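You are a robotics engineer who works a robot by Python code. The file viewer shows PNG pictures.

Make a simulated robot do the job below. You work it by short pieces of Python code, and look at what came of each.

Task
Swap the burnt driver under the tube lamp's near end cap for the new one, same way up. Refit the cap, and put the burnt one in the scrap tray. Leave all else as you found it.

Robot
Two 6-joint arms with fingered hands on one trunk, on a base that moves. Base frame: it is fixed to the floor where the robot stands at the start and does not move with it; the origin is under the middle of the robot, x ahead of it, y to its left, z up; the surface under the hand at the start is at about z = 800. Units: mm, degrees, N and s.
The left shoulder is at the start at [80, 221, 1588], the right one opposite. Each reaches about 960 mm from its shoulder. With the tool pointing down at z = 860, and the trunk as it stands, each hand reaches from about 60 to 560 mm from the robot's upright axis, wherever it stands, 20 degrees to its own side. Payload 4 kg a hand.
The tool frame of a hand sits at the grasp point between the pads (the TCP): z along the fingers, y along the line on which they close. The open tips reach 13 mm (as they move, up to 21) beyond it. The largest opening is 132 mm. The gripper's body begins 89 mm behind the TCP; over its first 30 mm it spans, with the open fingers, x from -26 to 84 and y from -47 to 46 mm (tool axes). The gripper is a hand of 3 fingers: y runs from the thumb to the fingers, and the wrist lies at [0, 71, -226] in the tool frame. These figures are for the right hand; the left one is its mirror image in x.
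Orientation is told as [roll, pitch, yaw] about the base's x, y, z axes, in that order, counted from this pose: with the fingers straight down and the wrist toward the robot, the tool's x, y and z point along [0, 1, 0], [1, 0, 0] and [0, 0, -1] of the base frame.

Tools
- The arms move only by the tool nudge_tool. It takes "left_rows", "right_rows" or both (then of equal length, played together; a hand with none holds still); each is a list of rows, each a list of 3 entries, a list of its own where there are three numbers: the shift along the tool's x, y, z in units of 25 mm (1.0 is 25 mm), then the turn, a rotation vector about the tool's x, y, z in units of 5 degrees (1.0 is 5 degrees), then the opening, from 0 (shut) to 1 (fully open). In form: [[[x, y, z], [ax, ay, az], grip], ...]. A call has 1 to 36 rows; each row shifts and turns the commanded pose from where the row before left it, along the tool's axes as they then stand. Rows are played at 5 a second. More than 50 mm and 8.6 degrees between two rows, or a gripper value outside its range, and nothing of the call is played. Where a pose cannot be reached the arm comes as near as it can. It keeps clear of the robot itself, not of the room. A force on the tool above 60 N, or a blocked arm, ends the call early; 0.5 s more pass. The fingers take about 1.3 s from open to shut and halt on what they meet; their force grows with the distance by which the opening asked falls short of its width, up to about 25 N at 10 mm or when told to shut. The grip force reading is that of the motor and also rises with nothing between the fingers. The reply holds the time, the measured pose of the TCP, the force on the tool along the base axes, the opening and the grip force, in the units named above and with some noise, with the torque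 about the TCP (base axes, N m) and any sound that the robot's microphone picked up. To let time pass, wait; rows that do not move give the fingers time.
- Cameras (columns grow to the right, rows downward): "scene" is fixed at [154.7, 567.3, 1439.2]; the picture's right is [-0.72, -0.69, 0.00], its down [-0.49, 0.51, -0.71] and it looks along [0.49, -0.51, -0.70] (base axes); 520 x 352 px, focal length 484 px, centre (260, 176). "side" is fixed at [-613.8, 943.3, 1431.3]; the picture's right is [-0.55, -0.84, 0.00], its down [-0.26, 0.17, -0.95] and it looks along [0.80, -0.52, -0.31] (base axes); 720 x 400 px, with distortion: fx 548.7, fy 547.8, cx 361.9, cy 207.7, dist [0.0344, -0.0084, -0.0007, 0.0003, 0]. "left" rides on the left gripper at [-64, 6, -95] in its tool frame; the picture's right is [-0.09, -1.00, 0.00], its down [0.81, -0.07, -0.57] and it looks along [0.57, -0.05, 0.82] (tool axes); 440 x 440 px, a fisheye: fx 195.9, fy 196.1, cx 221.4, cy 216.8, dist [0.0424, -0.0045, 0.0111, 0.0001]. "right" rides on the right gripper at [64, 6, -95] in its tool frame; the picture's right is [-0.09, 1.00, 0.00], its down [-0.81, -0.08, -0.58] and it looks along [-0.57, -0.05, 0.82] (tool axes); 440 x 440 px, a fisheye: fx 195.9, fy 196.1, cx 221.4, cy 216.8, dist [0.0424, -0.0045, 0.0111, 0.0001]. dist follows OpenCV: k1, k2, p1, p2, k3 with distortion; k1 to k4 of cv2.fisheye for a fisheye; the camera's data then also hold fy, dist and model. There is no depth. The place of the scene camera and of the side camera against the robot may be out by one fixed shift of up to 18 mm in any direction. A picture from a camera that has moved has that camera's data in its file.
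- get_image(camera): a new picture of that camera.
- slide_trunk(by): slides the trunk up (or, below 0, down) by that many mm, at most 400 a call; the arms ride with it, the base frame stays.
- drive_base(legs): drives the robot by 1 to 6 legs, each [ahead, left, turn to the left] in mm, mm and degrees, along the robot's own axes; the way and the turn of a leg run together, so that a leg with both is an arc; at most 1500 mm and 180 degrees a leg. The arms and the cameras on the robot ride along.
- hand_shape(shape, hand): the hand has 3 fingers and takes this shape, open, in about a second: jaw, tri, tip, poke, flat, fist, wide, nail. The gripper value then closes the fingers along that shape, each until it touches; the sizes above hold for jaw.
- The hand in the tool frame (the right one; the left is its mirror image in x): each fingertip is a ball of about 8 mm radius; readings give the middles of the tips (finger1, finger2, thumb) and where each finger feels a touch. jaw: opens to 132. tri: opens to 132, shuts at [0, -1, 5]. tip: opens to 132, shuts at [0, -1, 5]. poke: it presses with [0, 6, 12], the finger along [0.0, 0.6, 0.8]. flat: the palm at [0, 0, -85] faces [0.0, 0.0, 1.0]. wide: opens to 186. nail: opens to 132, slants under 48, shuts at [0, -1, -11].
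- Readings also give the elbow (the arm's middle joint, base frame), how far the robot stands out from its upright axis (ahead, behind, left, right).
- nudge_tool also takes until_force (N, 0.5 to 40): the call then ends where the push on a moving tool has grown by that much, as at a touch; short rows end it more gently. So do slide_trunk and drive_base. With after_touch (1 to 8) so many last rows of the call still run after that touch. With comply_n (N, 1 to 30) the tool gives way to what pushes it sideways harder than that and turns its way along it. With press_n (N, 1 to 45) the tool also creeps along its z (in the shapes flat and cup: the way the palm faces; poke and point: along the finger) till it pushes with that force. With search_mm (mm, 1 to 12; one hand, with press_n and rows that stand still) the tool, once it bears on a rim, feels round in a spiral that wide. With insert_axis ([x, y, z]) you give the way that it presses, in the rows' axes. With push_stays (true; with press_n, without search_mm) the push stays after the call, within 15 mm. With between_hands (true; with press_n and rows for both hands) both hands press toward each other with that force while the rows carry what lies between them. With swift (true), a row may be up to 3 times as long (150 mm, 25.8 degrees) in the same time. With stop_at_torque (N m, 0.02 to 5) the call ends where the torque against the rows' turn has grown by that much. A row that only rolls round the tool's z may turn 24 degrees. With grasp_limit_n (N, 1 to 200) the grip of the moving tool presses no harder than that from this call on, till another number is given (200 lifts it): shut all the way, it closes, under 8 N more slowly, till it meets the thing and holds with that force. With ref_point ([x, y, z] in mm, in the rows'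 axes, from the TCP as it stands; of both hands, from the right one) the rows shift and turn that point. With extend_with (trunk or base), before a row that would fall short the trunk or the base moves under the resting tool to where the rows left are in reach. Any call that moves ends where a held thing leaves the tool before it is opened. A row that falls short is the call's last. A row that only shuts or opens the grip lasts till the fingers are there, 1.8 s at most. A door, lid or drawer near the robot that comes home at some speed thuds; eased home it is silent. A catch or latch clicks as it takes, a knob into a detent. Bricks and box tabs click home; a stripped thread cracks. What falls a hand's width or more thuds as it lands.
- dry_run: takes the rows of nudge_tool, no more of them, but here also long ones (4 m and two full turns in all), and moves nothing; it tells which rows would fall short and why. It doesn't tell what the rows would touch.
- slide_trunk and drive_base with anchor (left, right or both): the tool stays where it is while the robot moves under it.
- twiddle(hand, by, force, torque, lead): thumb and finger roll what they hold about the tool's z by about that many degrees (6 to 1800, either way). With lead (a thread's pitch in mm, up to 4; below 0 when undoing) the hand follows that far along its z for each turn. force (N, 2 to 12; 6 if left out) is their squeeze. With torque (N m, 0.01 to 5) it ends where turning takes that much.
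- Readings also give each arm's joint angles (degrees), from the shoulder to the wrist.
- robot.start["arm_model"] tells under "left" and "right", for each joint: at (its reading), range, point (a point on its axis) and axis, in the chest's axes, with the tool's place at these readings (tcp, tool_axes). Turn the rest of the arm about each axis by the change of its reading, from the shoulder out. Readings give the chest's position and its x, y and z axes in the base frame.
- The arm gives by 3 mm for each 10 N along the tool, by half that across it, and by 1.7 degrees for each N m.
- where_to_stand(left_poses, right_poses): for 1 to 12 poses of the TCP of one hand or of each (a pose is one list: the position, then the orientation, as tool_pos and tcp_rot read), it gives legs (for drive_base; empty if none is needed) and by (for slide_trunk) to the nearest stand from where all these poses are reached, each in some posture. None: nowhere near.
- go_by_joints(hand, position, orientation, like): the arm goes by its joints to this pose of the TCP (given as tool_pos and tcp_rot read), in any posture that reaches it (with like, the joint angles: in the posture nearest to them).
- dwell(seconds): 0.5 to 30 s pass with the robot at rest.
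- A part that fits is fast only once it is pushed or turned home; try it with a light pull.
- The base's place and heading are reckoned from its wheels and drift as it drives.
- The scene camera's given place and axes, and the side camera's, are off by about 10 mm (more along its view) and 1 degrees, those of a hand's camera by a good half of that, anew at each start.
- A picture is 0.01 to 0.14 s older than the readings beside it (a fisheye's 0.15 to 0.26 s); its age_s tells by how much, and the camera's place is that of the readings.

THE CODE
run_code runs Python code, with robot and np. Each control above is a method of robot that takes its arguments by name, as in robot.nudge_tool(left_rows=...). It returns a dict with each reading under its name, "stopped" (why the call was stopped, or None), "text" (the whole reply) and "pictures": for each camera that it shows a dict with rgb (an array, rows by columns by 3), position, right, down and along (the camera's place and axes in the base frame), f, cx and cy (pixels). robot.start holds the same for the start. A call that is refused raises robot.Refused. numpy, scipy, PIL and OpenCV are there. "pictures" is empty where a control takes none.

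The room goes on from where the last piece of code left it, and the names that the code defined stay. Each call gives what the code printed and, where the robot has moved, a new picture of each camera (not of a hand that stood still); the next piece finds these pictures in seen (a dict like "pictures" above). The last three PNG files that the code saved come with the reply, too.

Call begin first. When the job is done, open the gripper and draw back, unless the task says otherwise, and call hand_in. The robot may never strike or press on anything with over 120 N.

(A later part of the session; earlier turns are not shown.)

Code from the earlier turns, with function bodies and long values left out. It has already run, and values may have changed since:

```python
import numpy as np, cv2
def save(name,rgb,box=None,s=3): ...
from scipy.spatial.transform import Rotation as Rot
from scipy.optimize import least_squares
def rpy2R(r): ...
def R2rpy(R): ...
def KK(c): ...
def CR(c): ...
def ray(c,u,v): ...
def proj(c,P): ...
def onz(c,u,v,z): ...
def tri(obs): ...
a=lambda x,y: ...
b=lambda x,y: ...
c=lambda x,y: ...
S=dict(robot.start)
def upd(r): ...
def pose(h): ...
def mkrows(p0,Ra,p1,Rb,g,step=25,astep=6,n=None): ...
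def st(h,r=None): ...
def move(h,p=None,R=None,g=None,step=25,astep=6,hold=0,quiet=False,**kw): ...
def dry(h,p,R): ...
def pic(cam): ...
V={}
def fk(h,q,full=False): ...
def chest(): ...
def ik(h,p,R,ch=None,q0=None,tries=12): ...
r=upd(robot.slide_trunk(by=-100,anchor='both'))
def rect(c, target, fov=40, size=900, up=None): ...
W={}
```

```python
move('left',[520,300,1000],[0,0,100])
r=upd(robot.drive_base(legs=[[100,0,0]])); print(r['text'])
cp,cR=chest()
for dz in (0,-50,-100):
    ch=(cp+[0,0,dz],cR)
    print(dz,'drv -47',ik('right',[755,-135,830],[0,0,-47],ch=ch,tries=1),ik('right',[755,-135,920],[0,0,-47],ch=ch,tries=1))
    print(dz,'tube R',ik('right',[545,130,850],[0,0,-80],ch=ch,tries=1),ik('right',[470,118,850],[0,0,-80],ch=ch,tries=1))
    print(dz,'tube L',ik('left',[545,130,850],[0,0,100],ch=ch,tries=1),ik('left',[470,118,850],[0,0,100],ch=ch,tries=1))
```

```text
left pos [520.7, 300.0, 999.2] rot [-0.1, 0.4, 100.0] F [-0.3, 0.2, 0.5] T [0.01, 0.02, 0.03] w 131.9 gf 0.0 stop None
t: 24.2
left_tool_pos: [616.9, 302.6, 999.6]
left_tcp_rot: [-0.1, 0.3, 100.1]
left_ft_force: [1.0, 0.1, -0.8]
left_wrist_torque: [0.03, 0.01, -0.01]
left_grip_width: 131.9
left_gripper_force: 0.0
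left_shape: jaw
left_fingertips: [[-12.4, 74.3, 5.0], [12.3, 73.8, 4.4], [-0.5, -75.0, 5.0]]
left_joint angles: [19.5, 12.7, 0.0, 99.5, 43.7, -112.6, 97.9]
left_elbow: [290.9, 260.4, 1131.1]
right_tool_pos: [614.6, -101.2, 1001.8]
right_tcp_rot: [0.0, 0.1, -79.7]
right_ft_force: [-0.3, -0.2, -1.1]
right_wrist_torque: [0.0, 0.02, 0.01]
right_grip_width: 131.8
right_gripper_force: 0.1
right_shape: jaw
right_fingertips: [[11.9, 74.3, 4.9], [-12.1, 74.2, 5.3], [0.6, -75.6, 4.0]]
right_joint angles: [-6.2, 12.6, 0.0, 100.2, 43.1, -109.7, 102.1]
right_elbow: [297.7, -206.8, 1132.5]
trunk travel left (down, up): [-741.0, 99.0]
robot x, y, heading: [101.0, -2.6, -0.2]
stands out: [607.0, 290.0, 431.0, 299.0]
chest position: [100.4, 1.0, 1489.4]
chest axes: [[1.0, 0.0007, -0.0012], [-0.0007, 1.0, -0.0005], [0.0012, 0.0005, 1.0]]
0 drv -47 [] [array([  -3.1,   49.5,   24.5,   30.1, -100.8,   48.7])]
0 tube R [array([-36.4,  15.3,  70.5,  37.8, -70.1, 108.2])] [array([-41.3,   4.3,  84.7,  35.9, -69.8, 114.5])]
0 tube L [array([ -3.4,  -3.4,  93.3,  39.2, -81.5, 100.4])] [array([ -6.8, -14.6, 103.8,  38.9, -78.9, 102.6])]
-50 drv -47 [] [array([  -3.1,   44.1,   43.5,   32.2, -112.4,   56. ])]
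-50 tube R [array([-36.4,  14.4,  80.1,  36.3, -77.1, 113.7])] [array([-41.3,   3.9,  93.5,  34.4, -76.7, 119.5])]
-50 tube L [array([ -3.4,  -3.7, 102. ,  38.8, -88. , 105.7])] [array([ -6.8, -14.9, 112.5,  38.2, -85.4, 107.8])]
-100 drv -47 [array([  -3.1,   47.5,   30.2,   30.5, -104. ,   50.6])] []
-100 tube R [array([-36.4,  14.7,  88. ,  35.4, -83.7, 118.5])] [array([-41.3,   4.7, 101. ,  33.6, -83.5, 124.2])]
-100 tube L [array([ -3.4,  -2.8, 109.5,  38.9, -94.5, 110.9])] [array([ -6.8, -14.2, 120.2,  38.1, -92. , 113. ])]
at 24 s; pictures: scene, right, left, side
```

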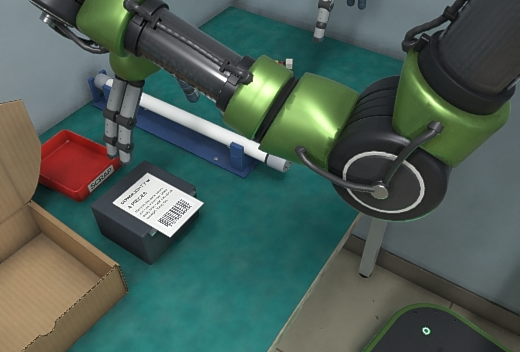

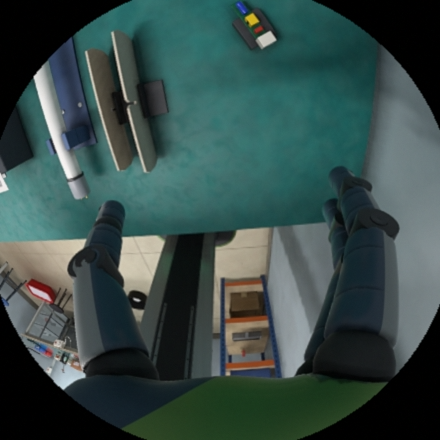

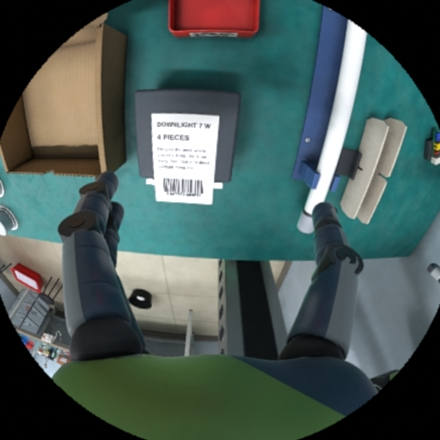

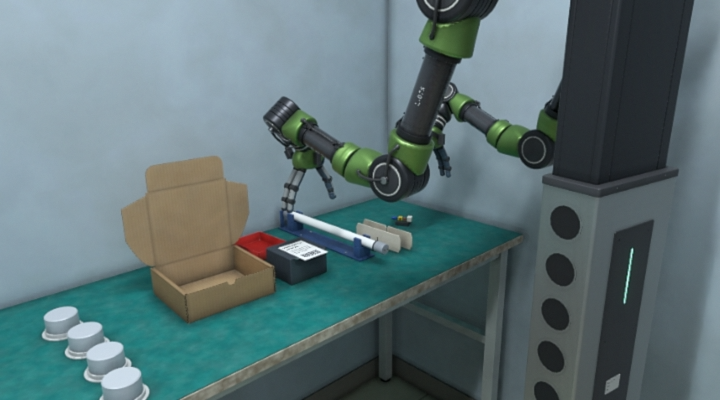

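```python
r=upd(robot.slide_trunk(by=-60))
def snap(h,name,settle=0.6):
    upd(robot.dwell(seconds=settle))
    r=robot.get_image(camera=h); c=dict(r['pictures'][h])
    src=r if h+'_tool_pos' in r else S
    c['tp']=np.array(src[h+'_tool_pos'],float); c['tR']=rpy2R(src[h+'_tcp_rot']); c['hand']=h
    V[name]=c; return c
move('right',[720,-165,910],[0,0,-50])
c=snap('right','d1'); print(robot.get_image(camera='right').keys())
W['d1']=rect(c,[770,-120,825],45); save('a.png',W['d1']['rgb'],None,1)
move('right',[715,-120,890],[0,0,-90])
c=snap('right','d2')
W['d2']=rect(c,[770,-120,825],45); save('b.png',W['d2']['rgb'],None,1)
move('right',[750,-80,890],[0,0,-135])
c=snap('right','d3')
W['d3']=rect(c,[770,-120,825],45); save('c.png',W['d3']['rgb'],None,1)
```

```text
right pos [661.5, -128.8, 927.1] rot [0.3, 0.1, -66.8] F [0.5, 0.7, -0.2] T [0.0, 0.03, 0.03] w 131.8 gf 0.0 stop None
dict_keys(['stopped', 'text', 'taken', 'pictures'])
right pos [714.6, -120.6, 888.6] rot [-0.2, -0.2, -90.0] F [-0.6, 0.2, -0.2] T [0.05, -0.03, -0.01] w 131.8 gf 0.0 stop None
right pos [749.4, -79.4, 888.9] rot [-0.2, 0.2, -135.0] F [0.3, -0.1, -0.4] T [0.02, -0.04, 0.01] w 131.8 gf 0.0 stop None
at 32 s; pictures: scene, right, left, side, a.png, b.png, c.png
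```

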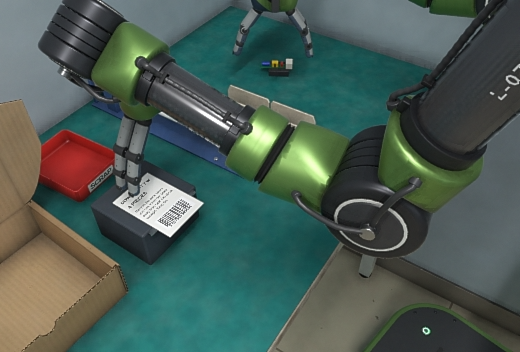

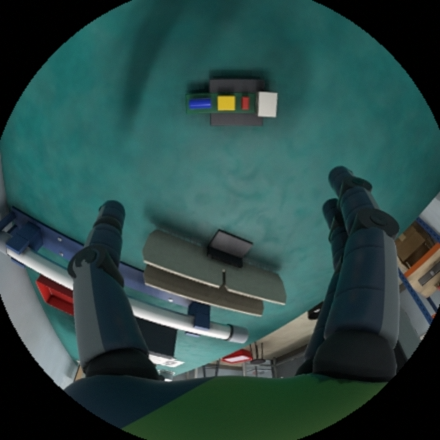

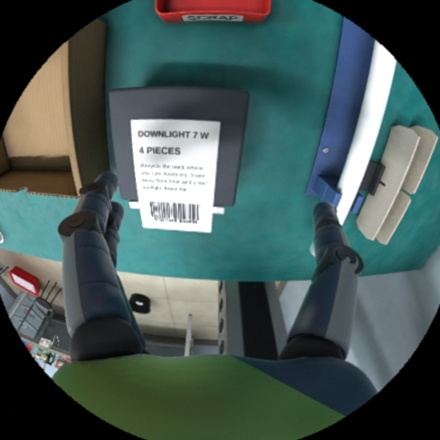

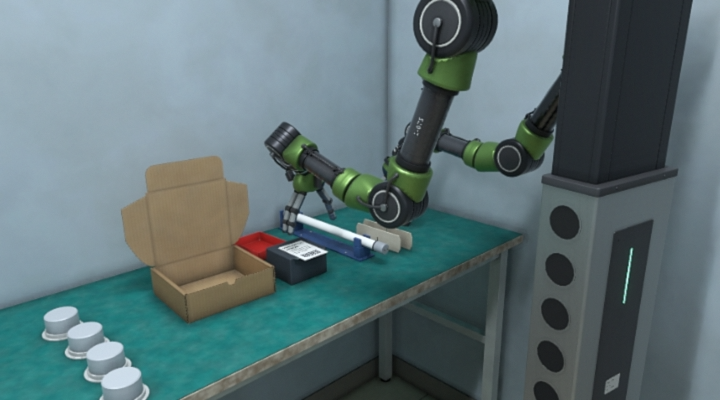

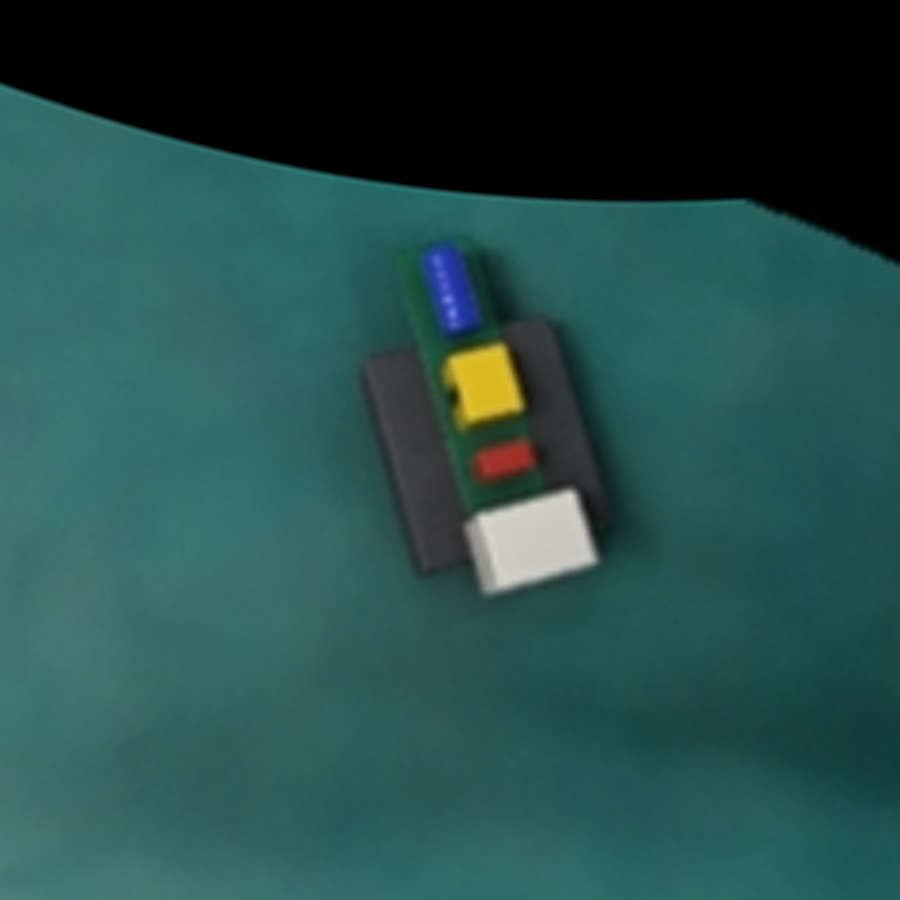

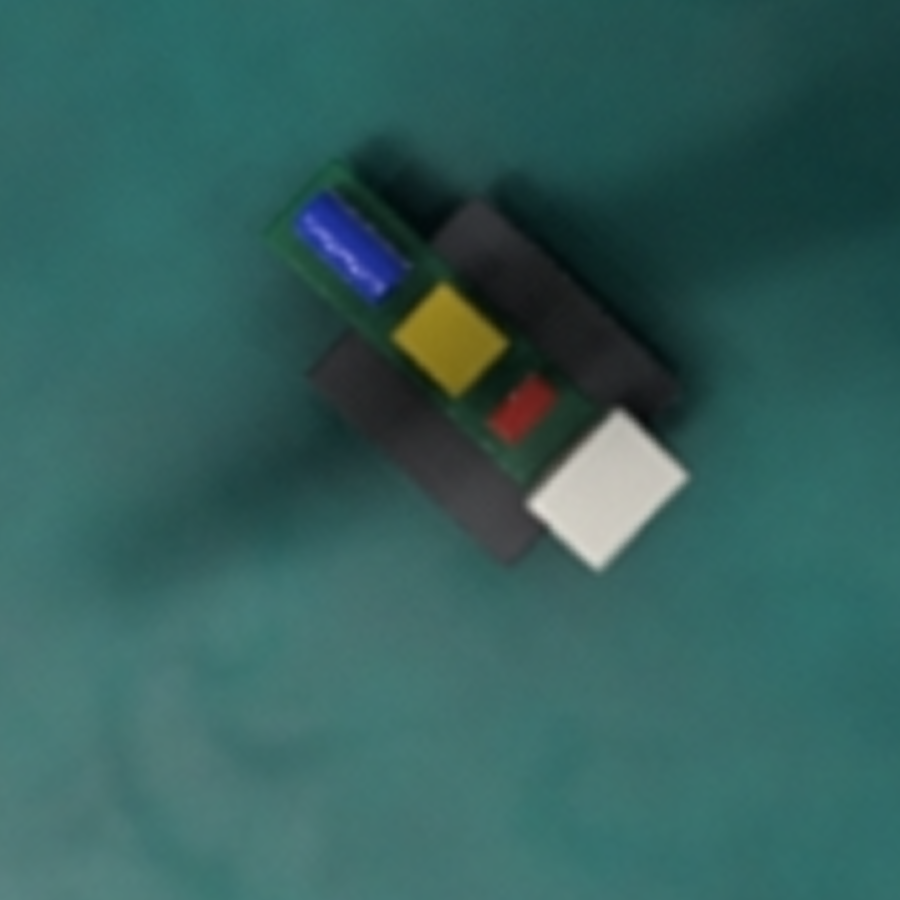

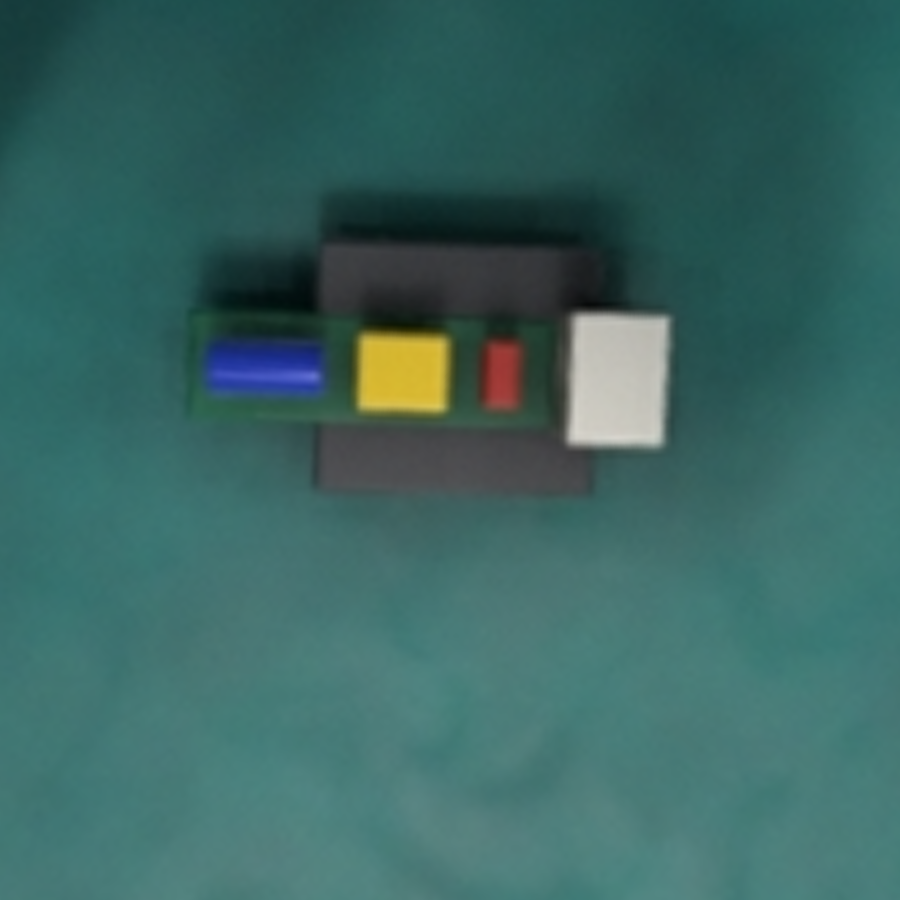

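```python
T=[762,-120,825]
move('right',[715,-20,900],[0,0,-135])
c=snap('right','d4')
move('right',[770,-125,880],[0,0,-135])
c=snap('right','d5')
move('right',[745,-140,870],[0,0,-60])
c=snap('right','d6')
move('right',[690,-130,870],[0,0,-50])
c=snap('right','d7')
for n,f in (('d5','a.png'),('d6','b.png'),('d7','c.png')):
    W[n]=rect(V[n],T,40); save(f,W[n]['rgb'],None,1)
```

```text
right pos [715.4, -18.9, 900.7] rot [-0.1, -0.4, -135.1] F [1.1, -0.2, -1.0] T [-0.03, -0.01, 0.0] w 131.8 gf 0.0 stop None
right pos [770.5, -126.0, 881.9] rot [0.2, -0.1, -135.1] F [-0.5, 0.4, -0.3] T [0.01, -0.02, 0.02] w 131.8 gf 0.0 stop None
right pos [744.6, -139.4, 870.1] rot [0.0, -0.1, -59.8] F [0.8, 0.6, 0.3] T [-0.01, 0.01, 0.02] w 131.8 gf 0.0 stop None
right pos [691.4, -130.5, 869.2] rot [0.5, -0.1, -49.9] F [-0.3, 0.1, 0.9] T [-0.01, 0.0, 0.04] w 131.8 gf 0.0 stop None
at 42 s; pictures: scene, right, side, a.png, b.png, c.png
```

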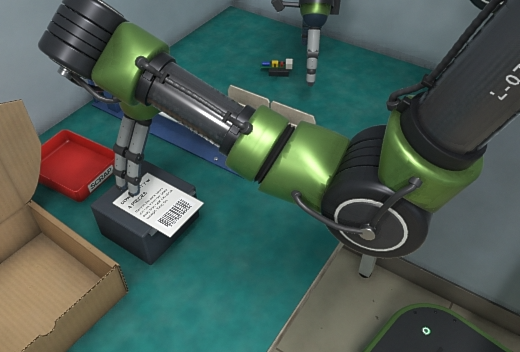

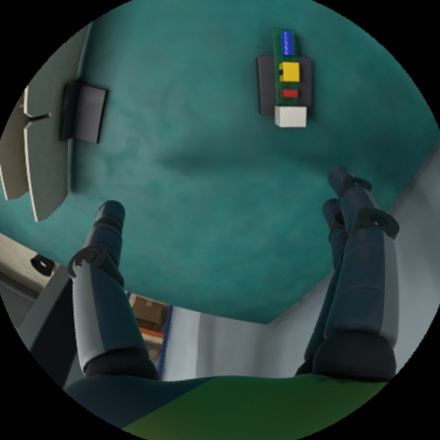

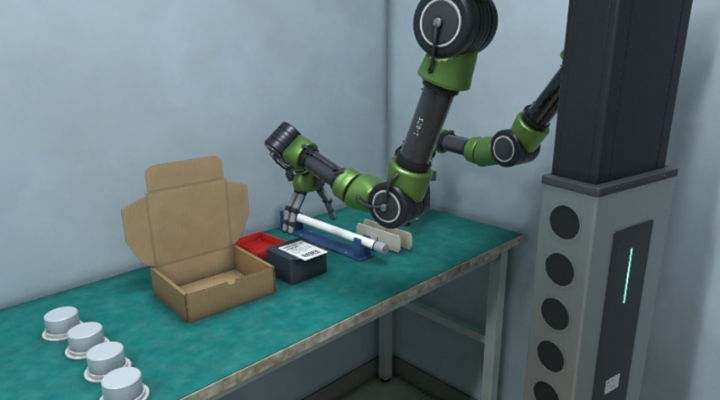

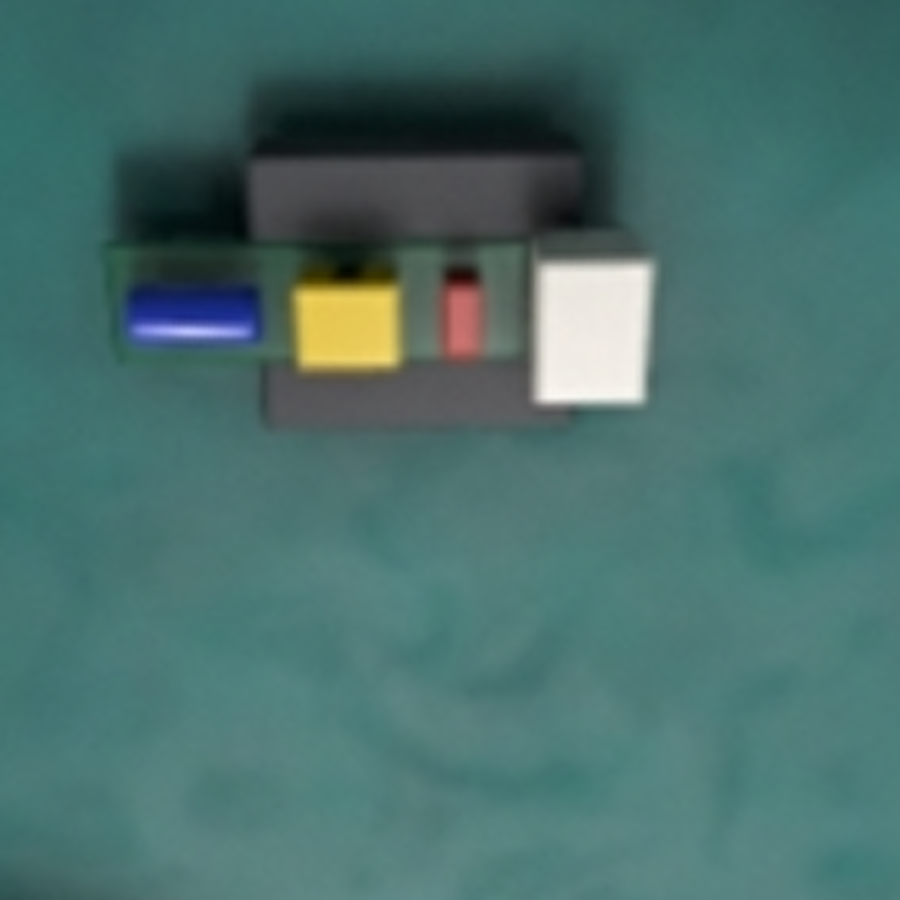

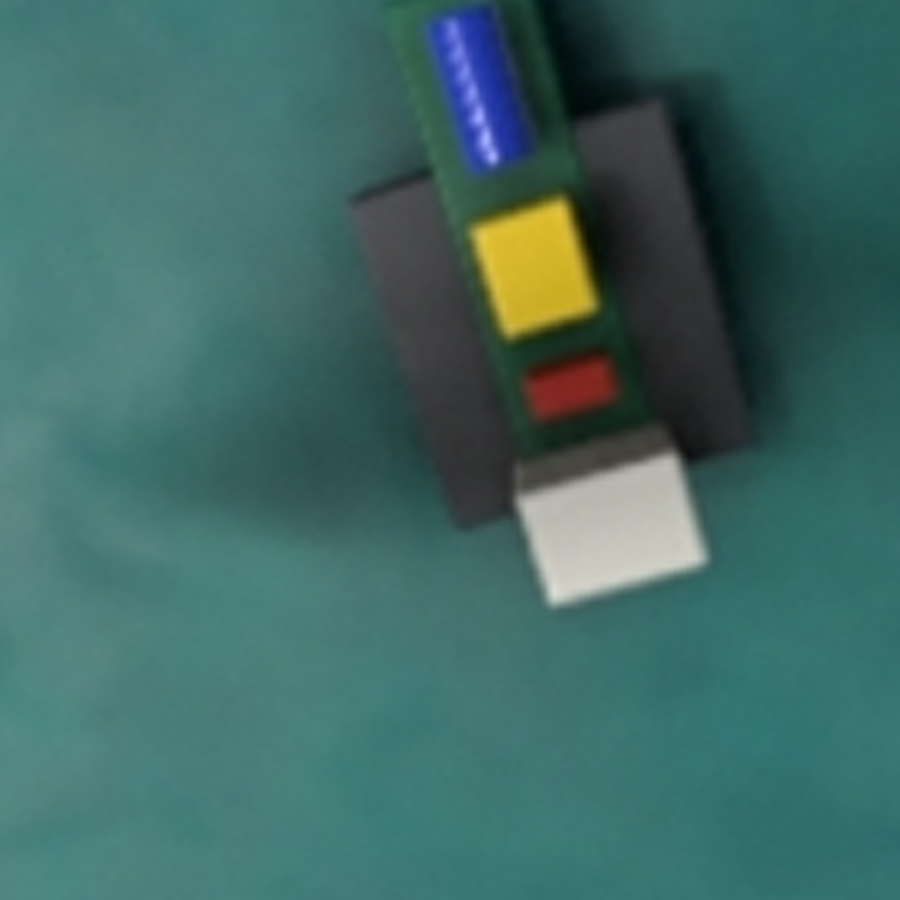

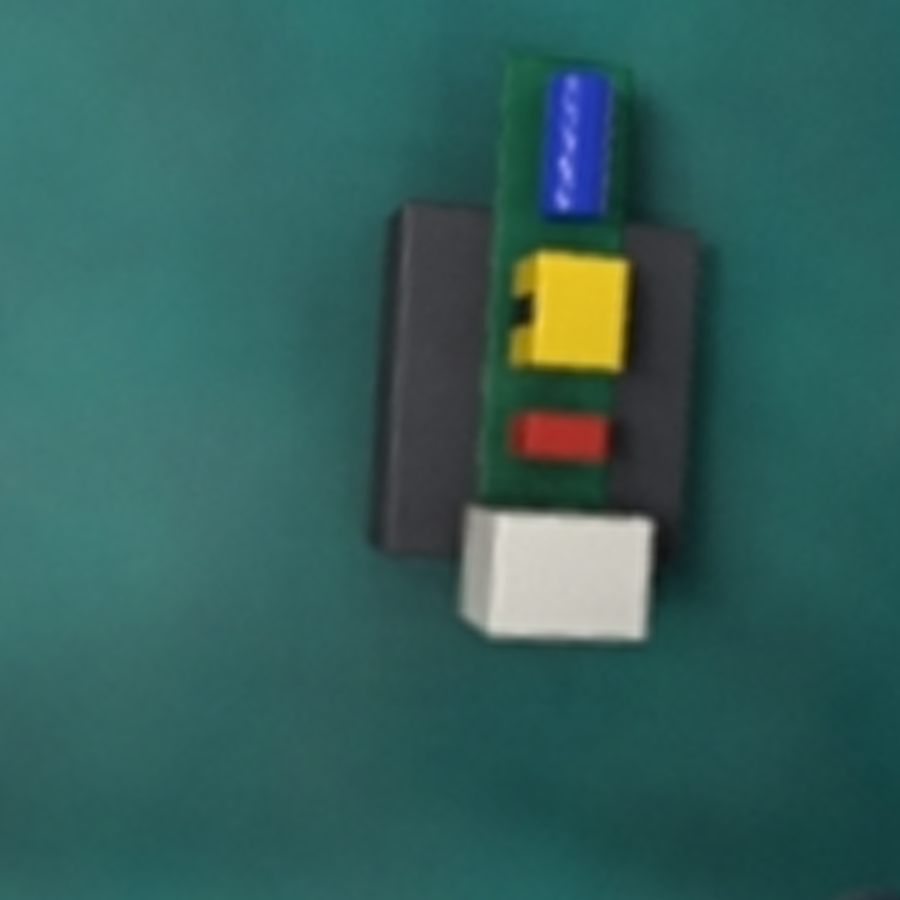

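```python
def tiltR(yaw,ax,ay=0): return rpy2R([0,0,yaw])@Rot.from_rotvec(np.radians([ax,ay,0])).as_matrix()
T=np.array([765,-117,825])
Ra=tiltR(-135,0,-35); pa=T-Ra[:,2]*75
print(pa,ik('right',pa,Ra,tries=1))
Rb=tiltR(-80,0,35); pb=T-Rb[:,2]*75
print(pb,ik('right',pb,Rb,tries=1))
move('right',[720,-130,900],[0,0,-70])
move('right',pb,Rb); c=snap('right','d8')
move('right',[740,-130,910],[0,0,-110])
move('right',pa,Ra); c=snap('right','d9')
for n,f in (('d4','a.png'),('d8','b.png'),('d9','c.png')):
    W[n]=rect(V[n],T,40); save(f,W[n]['rgb'],None,1)
```

```text
[ 795.4 -147.4  886.4] []
[ 722.6 -124.5  886.4] [array([ -0.6,   7.5,  90. ,  46.7, -75.9,  64.7])]
right pos [720.2, -129.5, 900.1] rot [-0.5, 0.0, -70.1] F [0.8, 0.4, 0.2] T [-0.03, -0.02, -0.01] w 131.8 gf 0.1 stop None
right pos [722.0, -125.9, 886.5] rot [34.9, 0.0, -80.2] F [0.2, 0.0, -0.2] T [0.0, 0.01, 0.0] w 131.8 gf 0.1 stop None
right pos [739.3, -129.8, 909.8] rot [0.3, 0.5, -109.8] F [0.8, 0.3, -0.2] T [0.02, 0.0, 0.01] w 131.8 gf 0.0 stop None
right pos [785.8, -142.4, 890.9] rot [-27.6, 1.1, -129.5] F [-0.7, -0.5, 0.8] T [0.03, -0.01, 0.01] w 131.8 gf 0.1 stop None
at 51 s; pictures: scene, right, side, a.png, b.png, c.png
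```

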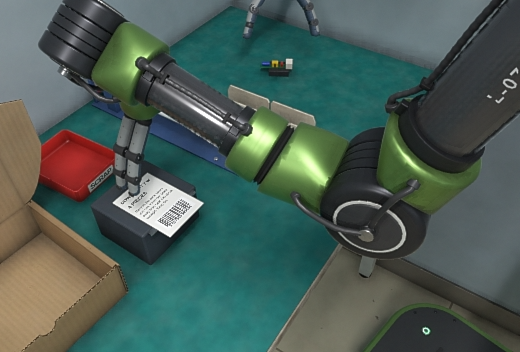

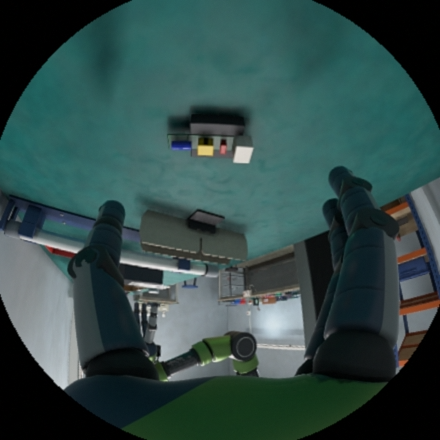

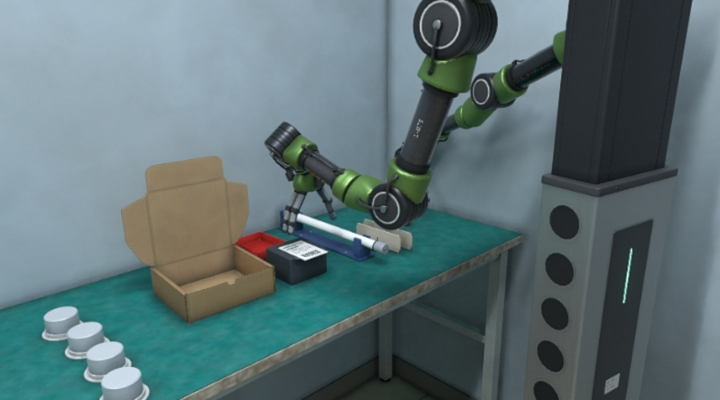

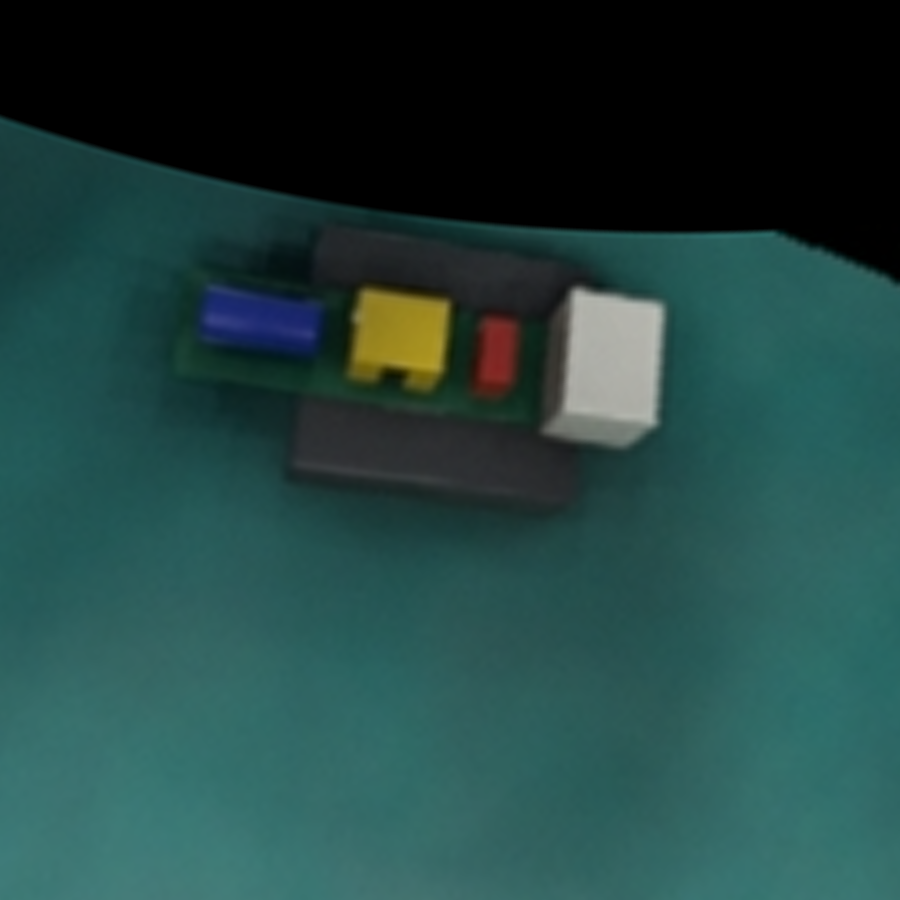

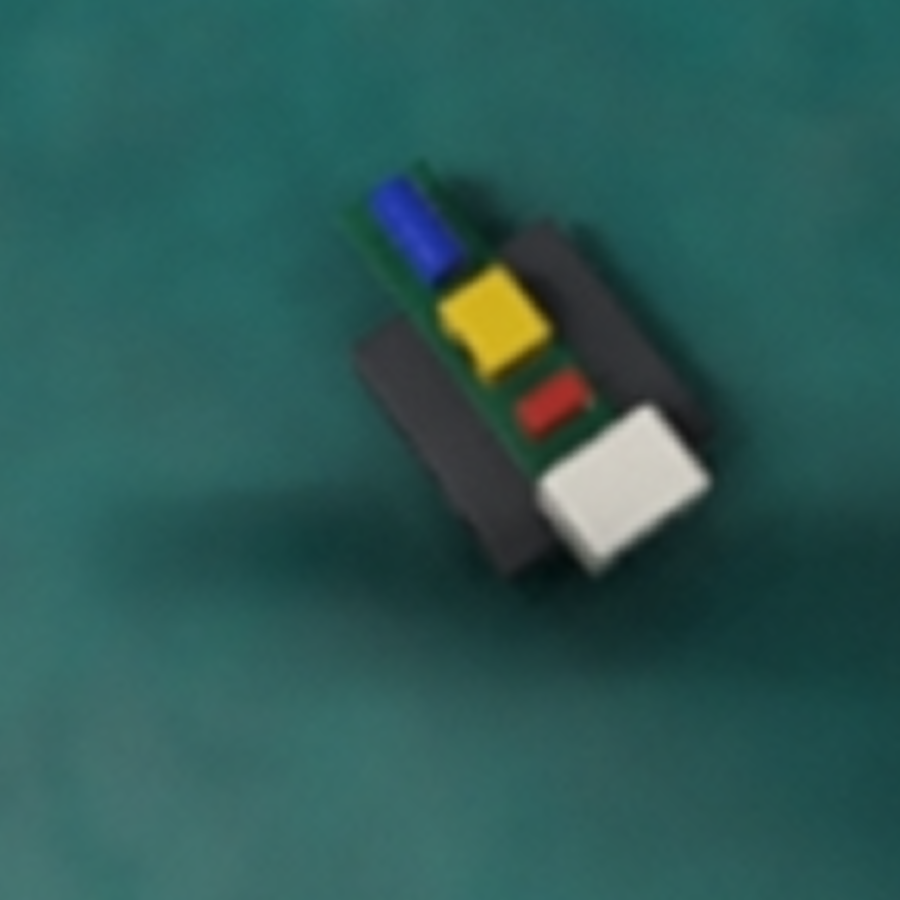

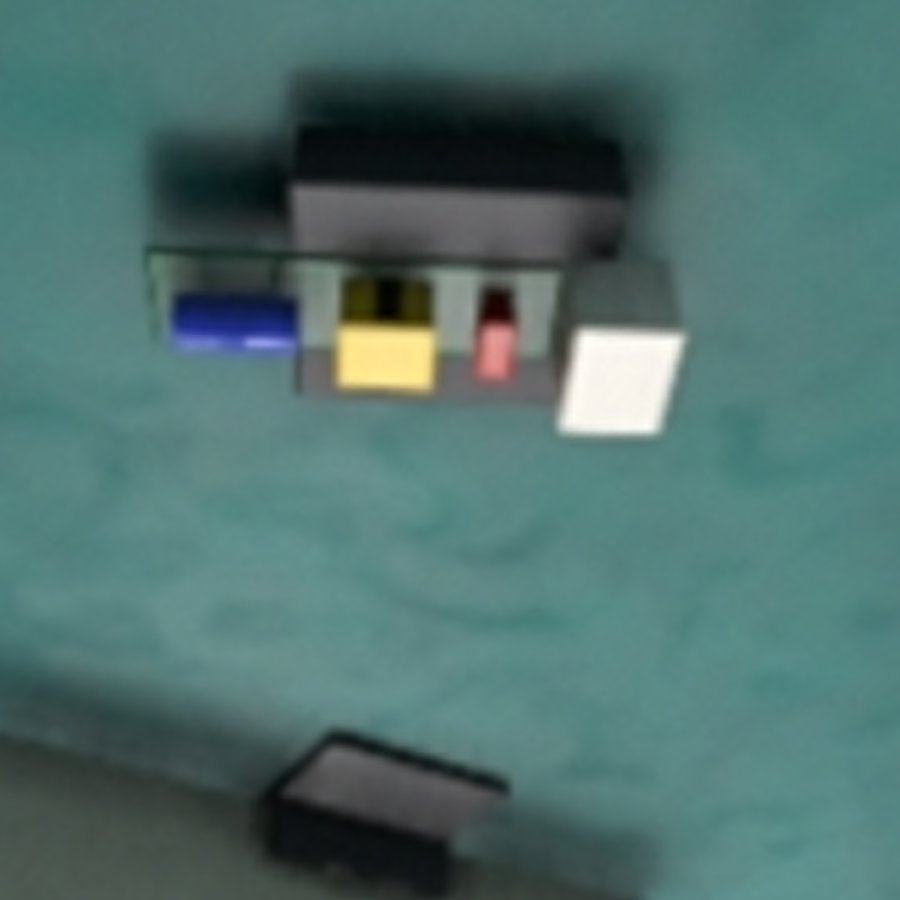

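```python
move('right',[720,-120,920],[0,0,-100])
OB={
'd7':dict(wFL=(497,515),wFR=(654,518),wNL=(490,638),wNR=(648,640),yFL=(541,250),yFR=(630,258),yNL=(534,366),yNR=(624,372),bFL=(406,203),bFR=(697,232),bNL=(388,555),pFL=(505,50),pFR=(632,68)),
'd6':dict(wFL=(518,497),wFR=(676,450),wNL=(551,607),wNR=(708,562),yFL=(471,228),yFR=(567,198),yNL=(507,339),yNR=(600,310),bFL=(350,207),bFR=(661,100),bNL=(462,530),bNR=(750,445)),
'd5':dict(wFR=(537,262),wFL=(535,403),wNR=(654,262),wNL=(645,404),yFR=(294,285),yFL=(300,369),yNR=(399,285),yNL=(401,369),bFR=(249,157),bNR=(582,156),bFL=(266,428),pFR=(108,243),pFL=(120,360)),
'd3':dict(wFR=(569,314),wFL=(567,445),wNR=(670,315),wNL=(664,446),yFR=(359,333),yFL=(359,410),yNR=(449,334),yNL=(447,411),bFR=(322,243),bFL=(318,489),bNL=(592,493),bNR=(603,245),pFR=(191,313),pFL=(190,417)),
'd2':dict(wFL=(526,503),wFR=(620,407),wNR=(691,477),wNL=(598,573),yFL=(392,337),yFR=(446,282),yNR=(510,343),yNL=(455,398),bFL=(308,374),bFR=(480,196),bNL=(511,566),bNR=(685,391),pFL=(265,232),pFR=(338,160)),
'd1':dict(wFL=(478,514),wFR=(575,489),wNR=(599,562),wNL=(499,588),yFL=(452,357),yFR=(505,344),yNR=(524,406),yNL=(471,420)),
'd4':dict(wFR=(574,288),wNR=(664,301),wNL=(658,425),wFL=(563,413),yFR=(362,287),yNR=(452,297),yNL=(444,370),yFL=(353,361),bFR=(322,227),bFL=(292,463),bNL=(578,497),pFL=(175,372)),
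'd8':dict(wFL=(541,484),wFR=(649,403),wNR=(712,484),wNL=(600,566),yFL=(438,306),yFR=(499,264),yNR=(552,329),yNL=(492,373),bFL=(354,351),bFR=(548,219),bNL=(507,579),pFL=(342,212),pFR=(420,160)),
'd9':dict(wFR=(579,329),wNR=(685,333),wNL=(660,434),wFL=(558,433),yFR=(338,326),yNR=(436,328),yNL=(433,390),yFL=(338,387),bFR=(291,184),bNR=(628,198),bFL=(300,395),pFR=(147,252),w0FR=(570,263),w0NR=(668,265),tFR=(299,125),tNR=(621,143)),
}
OB['d5'].update(w0FR=(530,229),w0NR=(635,229))
OB['d4'].update(w0FL=(543,435),w0NL=(626,446))
OB['d7'].update(w0FL=(467,505),w0NL=(461,612))
# camera in tool frame as given
for n in ('d1','d5','d9'):
    c=V[n]; print(c['tR'].T@(c['position']-c['tp']), (c['tR'].T@CR(c)).round(3).tolist())
def mount(h,names):
    return np.mean([V[n]['tR'].T@(V[n]['position']-V[n]['tp']) for n in names],0), Rot.from_matrix([V[n]['tR'].T@CR(V[n]) for n in names]).mean().as_matrix()
M0={'right':mount('right',list(OB))}
def camdir(n,u,v):
    o,d=ray(W[n],u,v); return np.linalg.inv(CR(V[n]))@d
names=sorted({k for o in OB.values() for k in o if sum(k in q for q in OB.values())>1})
X0=np.array([tri([(W[n],*OB[n][k]) for n in OB if k in OB[n]])[0] for k in names])
obs=[(i,names.index(k),camdir(n,*uv)) for i,n in enumerate(OB) for k,uv in OB[n].items() if k in names]
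vn=list(OB)
def res(x):
    t=M0['right'][0]+x[:3]; Rc=M0['right'][1]@Rot.from_rotvec(np.radians(x[3:6])).as_matrix()
    dv=x[6:6+6*len(vn)].reshape(-1,6); X=x[6+6*len(vn):].reshape(-1,3); out=[]
    cams=[]
    for i,n in enumerate(vn):
        tR=V[n]['tR']@Rot.from_rotvec(np.radians(dv[i,3:])).as_matrix(); cams.append((V[n]['tp']+dv[i,:3]+tR@t,tR@Rc))
    for i,j,d in obs:
        q=cams[i][1].T@(X[j]-cams[i][0]); q/=np.linalg.norm(q); out+=list((q-d)/0.0015)
    return np.r_[out,x[:3]/4,x[3:6]/0.6,(dv[:,:3]/0.3).ravel(),(dv[:,3:]/0.08).ravel()]
s=least_squares(res,np.r_[np.zeros(6+6*len(vn)),X0.ravel()])
np.set_printoptions(precision=2)
print('mount',s.x[:6],'sd',np.sqrt(np.diag(np.linalg.inv(s.jac.T@s.jac)))[:6],'rms',np.sqrt(np.mean(s.fun**2)))
print(s.x[6:6+6*len(vn)].reshape(-1,6))
DX=dict(zip(names,s.x[6+6*len(vn):].reshape(-1,3)))
for k in names: print(k,DX[k])
MC={'right':(M0['right'][0]+s.x[:3],M0['right'][1]@Rot.from_rotvec(np.radians(s.x[3:6])).as_matrix())}
```

```text
right pos [717.6, -121.0, 920.2] rot [0.1, -0.2, -100.2] F [0.7, -0.7, 0.0] T [0.01, -0.01, -0.01] w 131.8 gf 0.0 stop None
[ 63.6   3.9 -94.3] [[-0.091, -0.814, -0.573], [0.996, -0.075, -0.052], [-0.0, -0.576, 0.818]]
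[ 62.3   5.9 -93.9] [[-0.092, -0.814, -0.573], [0.996, -0.075, -0.054], [0.001, -0.576, 0.818]]
[ 61.9   5.9 -93.8] [[-0.091, -0.815, -0.573], [0.996, -0.075, -0.051], [-0.001, -0.575, 0.818]]
mount [-3.41  0.77  0.    0.25 -0.32 -0.4 ] sd [0.62 0.58 0.61 0.19 0.19 0.15] rms 0.6979319272891193
[[-0.1  -0.16 -0.15 -0.01 -0.02  0.08]
 [ 0.42 -0.16  0.18 -0.05  0.03  0.02]
 [-0.09  0.44 -0.24  0.02 -0.03 -0.06]
 [ 0.43  0.35  0.44  0.06  0.02  0.04]
 [-0.22  0.34  0.11  0.05 -0.01 -0.12]
 [-0.26  0.14 -0.01  0.03 -0.02 -0.03]
 [-0.01 -0.45  0.19 -0.03  0.05  0.08]
 [ 0.26  0.28 -0.33  0.03 -0.03 -0.03]
 [-0.43 -0.78 -0.19 -0.09  0.02  0.02]]
bFL [779.75 -98.81 813.14]
bFR [ 805.05 -128.18  813.  ]
bNL [ 746.44 -127.6   812.97]
bNR [ 771.82 -156.98  813.19]
pFL [802.12 -94.5  814.83]
pFR [ 812.64 -106.94  814.69]
w0FL [ 757.46 -129.8   816.34]
w0FR [ 771.08 -145.64  815.87]
w0NL [ 747.44 -138.48  816.39]
w0NR [ 760.26 -154.31  814.7 ]
wFL [ 757.75 -130.53  827.81]
wFR [ 770.38 -144.97  827.96]
wNL [ 746.87 -139.83  827.77]
wNR [ 759.55 -154.34  828.  ]
yFL [ 783.86 -113.49  825.08]
yFR [ 791.19 -121.99  825.01]
yNL [ 773.95 -122.18  825.27]
yNR [ 781.31 -130.67  825.1 ]
at 53 s; pictures: scene, right, side
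```

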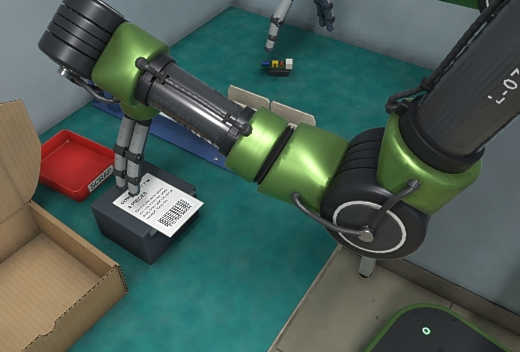

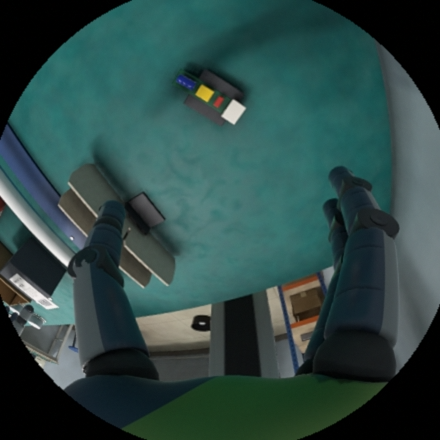

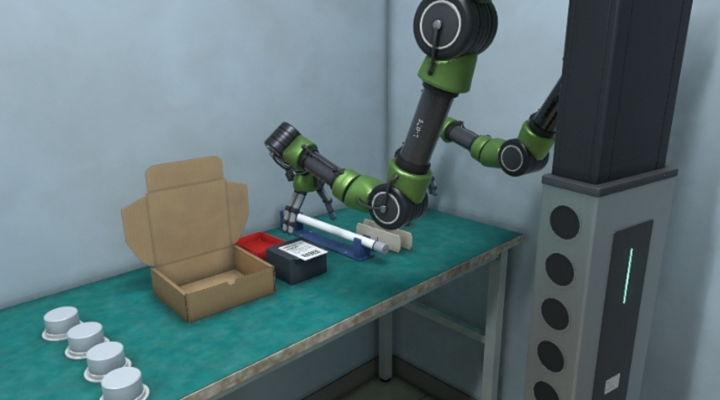

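```python
for n in vn:
    c=V[n]; print(n,c['tR'].T@(c['position']-c['tp']), (c['position']-c['tp']-c['tR']@M0['right'][0]), np.degrees(Rot.from_matrix(CR(c)@(c['tR']@M0['right'][1]).T).as_rotvec()))
def fix(c):
    c=dict(c); t,Rc=MC[c['hand']]; c['position']=c['tp']+c['tR']@t; R=c['tR']@Rc
    c['right'],c['down'],c['along']=R.T; return c
def view(n,T,fov,f=None,up=None,size=900):
    c=fix(V[n]) if V[n]['hand'] in MC else V[n]
    W[n]=rect(c,T,fov,size,up)
    if f: save(f,W[n]['rgb'],None,1)
    return W[n]
move('left',[540,400,960],[0,0,100])
move('right',[560,0,940],[0,0,-80])
move('right',[510,122,910],[0,0,-80]); snap('right','t1')
T=[575,135,850]
view('t1',T,70,'a.png')
move('right',[560,90,910],[0,0,-150]); snap('right','t2')
view('t2',T,70,'b.png')
print(S['right_joint angles'])
```

```text
d7 [ 63.84   4.58 -96.13] [0.42 0.79 1.04] [-0.08  0.23 -0.03]
d6 [ 63.98   5.45 -95.5 ] [1.12 0.03 0.4 ] [ 0.01  0.07 -0.04]
d5 [ 62.3    5.85 -93.86] [-1.16 -0.18 -1.24] [ 0.04 -0.06  0.  ]
d3 [ 61.82   4.68 -96.93] [-0.68  0.99  1.84] [-0.11 -0.05 -0.04]
d2 [ 63.79   3.38 -94.49] [ 0.79  1.53 -0.61] [-0.11  0.08 -0.06]
d1 [ 63.58   3.9  -94.26] [ 0.14  1.16 -0.84] [-0.01  0.01  0.03]
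d4 [ 62.47   5.93 -95.78] [-1.1  -0.34  0.69] [-0.05 -0.01 -0.03]
d8 [ 63.34   4.54 -95.18] [0.17 0.4  0.26] [ 0.02 -0.19  0.11]
d9 [ 61.88   5.87 -93.76] [-1.85  0.3  -0.69] [-0.04  0.    0.1 ]
left pos [601.0, 322.7, 943.0] rot [-0.2, 0.4, 100.0] F [0.9, -0.2, -0.3] T [-0.03, -0.01, 0.01] w 131.9 gf 0.1 stop None
right pos [559.2, -1.6, 939.9] rot [0.1, -0.1, -79.8] F [-0.2, -0.3, 0.4] T [-0.02, 0.01, -0.03] w 131.8 gf 0.1 stop None
right pos [508.8, 123.8, 909.0] rot [0.1, -0.2, -79.8] F [-0.3, -0.4, -0.1] T [-0.02, 0.02, 0.02] w 131.8 gf 0.0 stop None
right pos [550.5, 95.6, 911.1] rot [0.0, 0.3, -133.0] F [0.2, 0.6, 0.2] T [-0.02, -0.02, -0.02] w 131.8 gf 0.1 stop None
[-39.4, 6.3, 0.0, 103.2, 5.3, -69.4, 172.3]
at 61 s; pictures: scene, right, left, side, a.png, b.png
```

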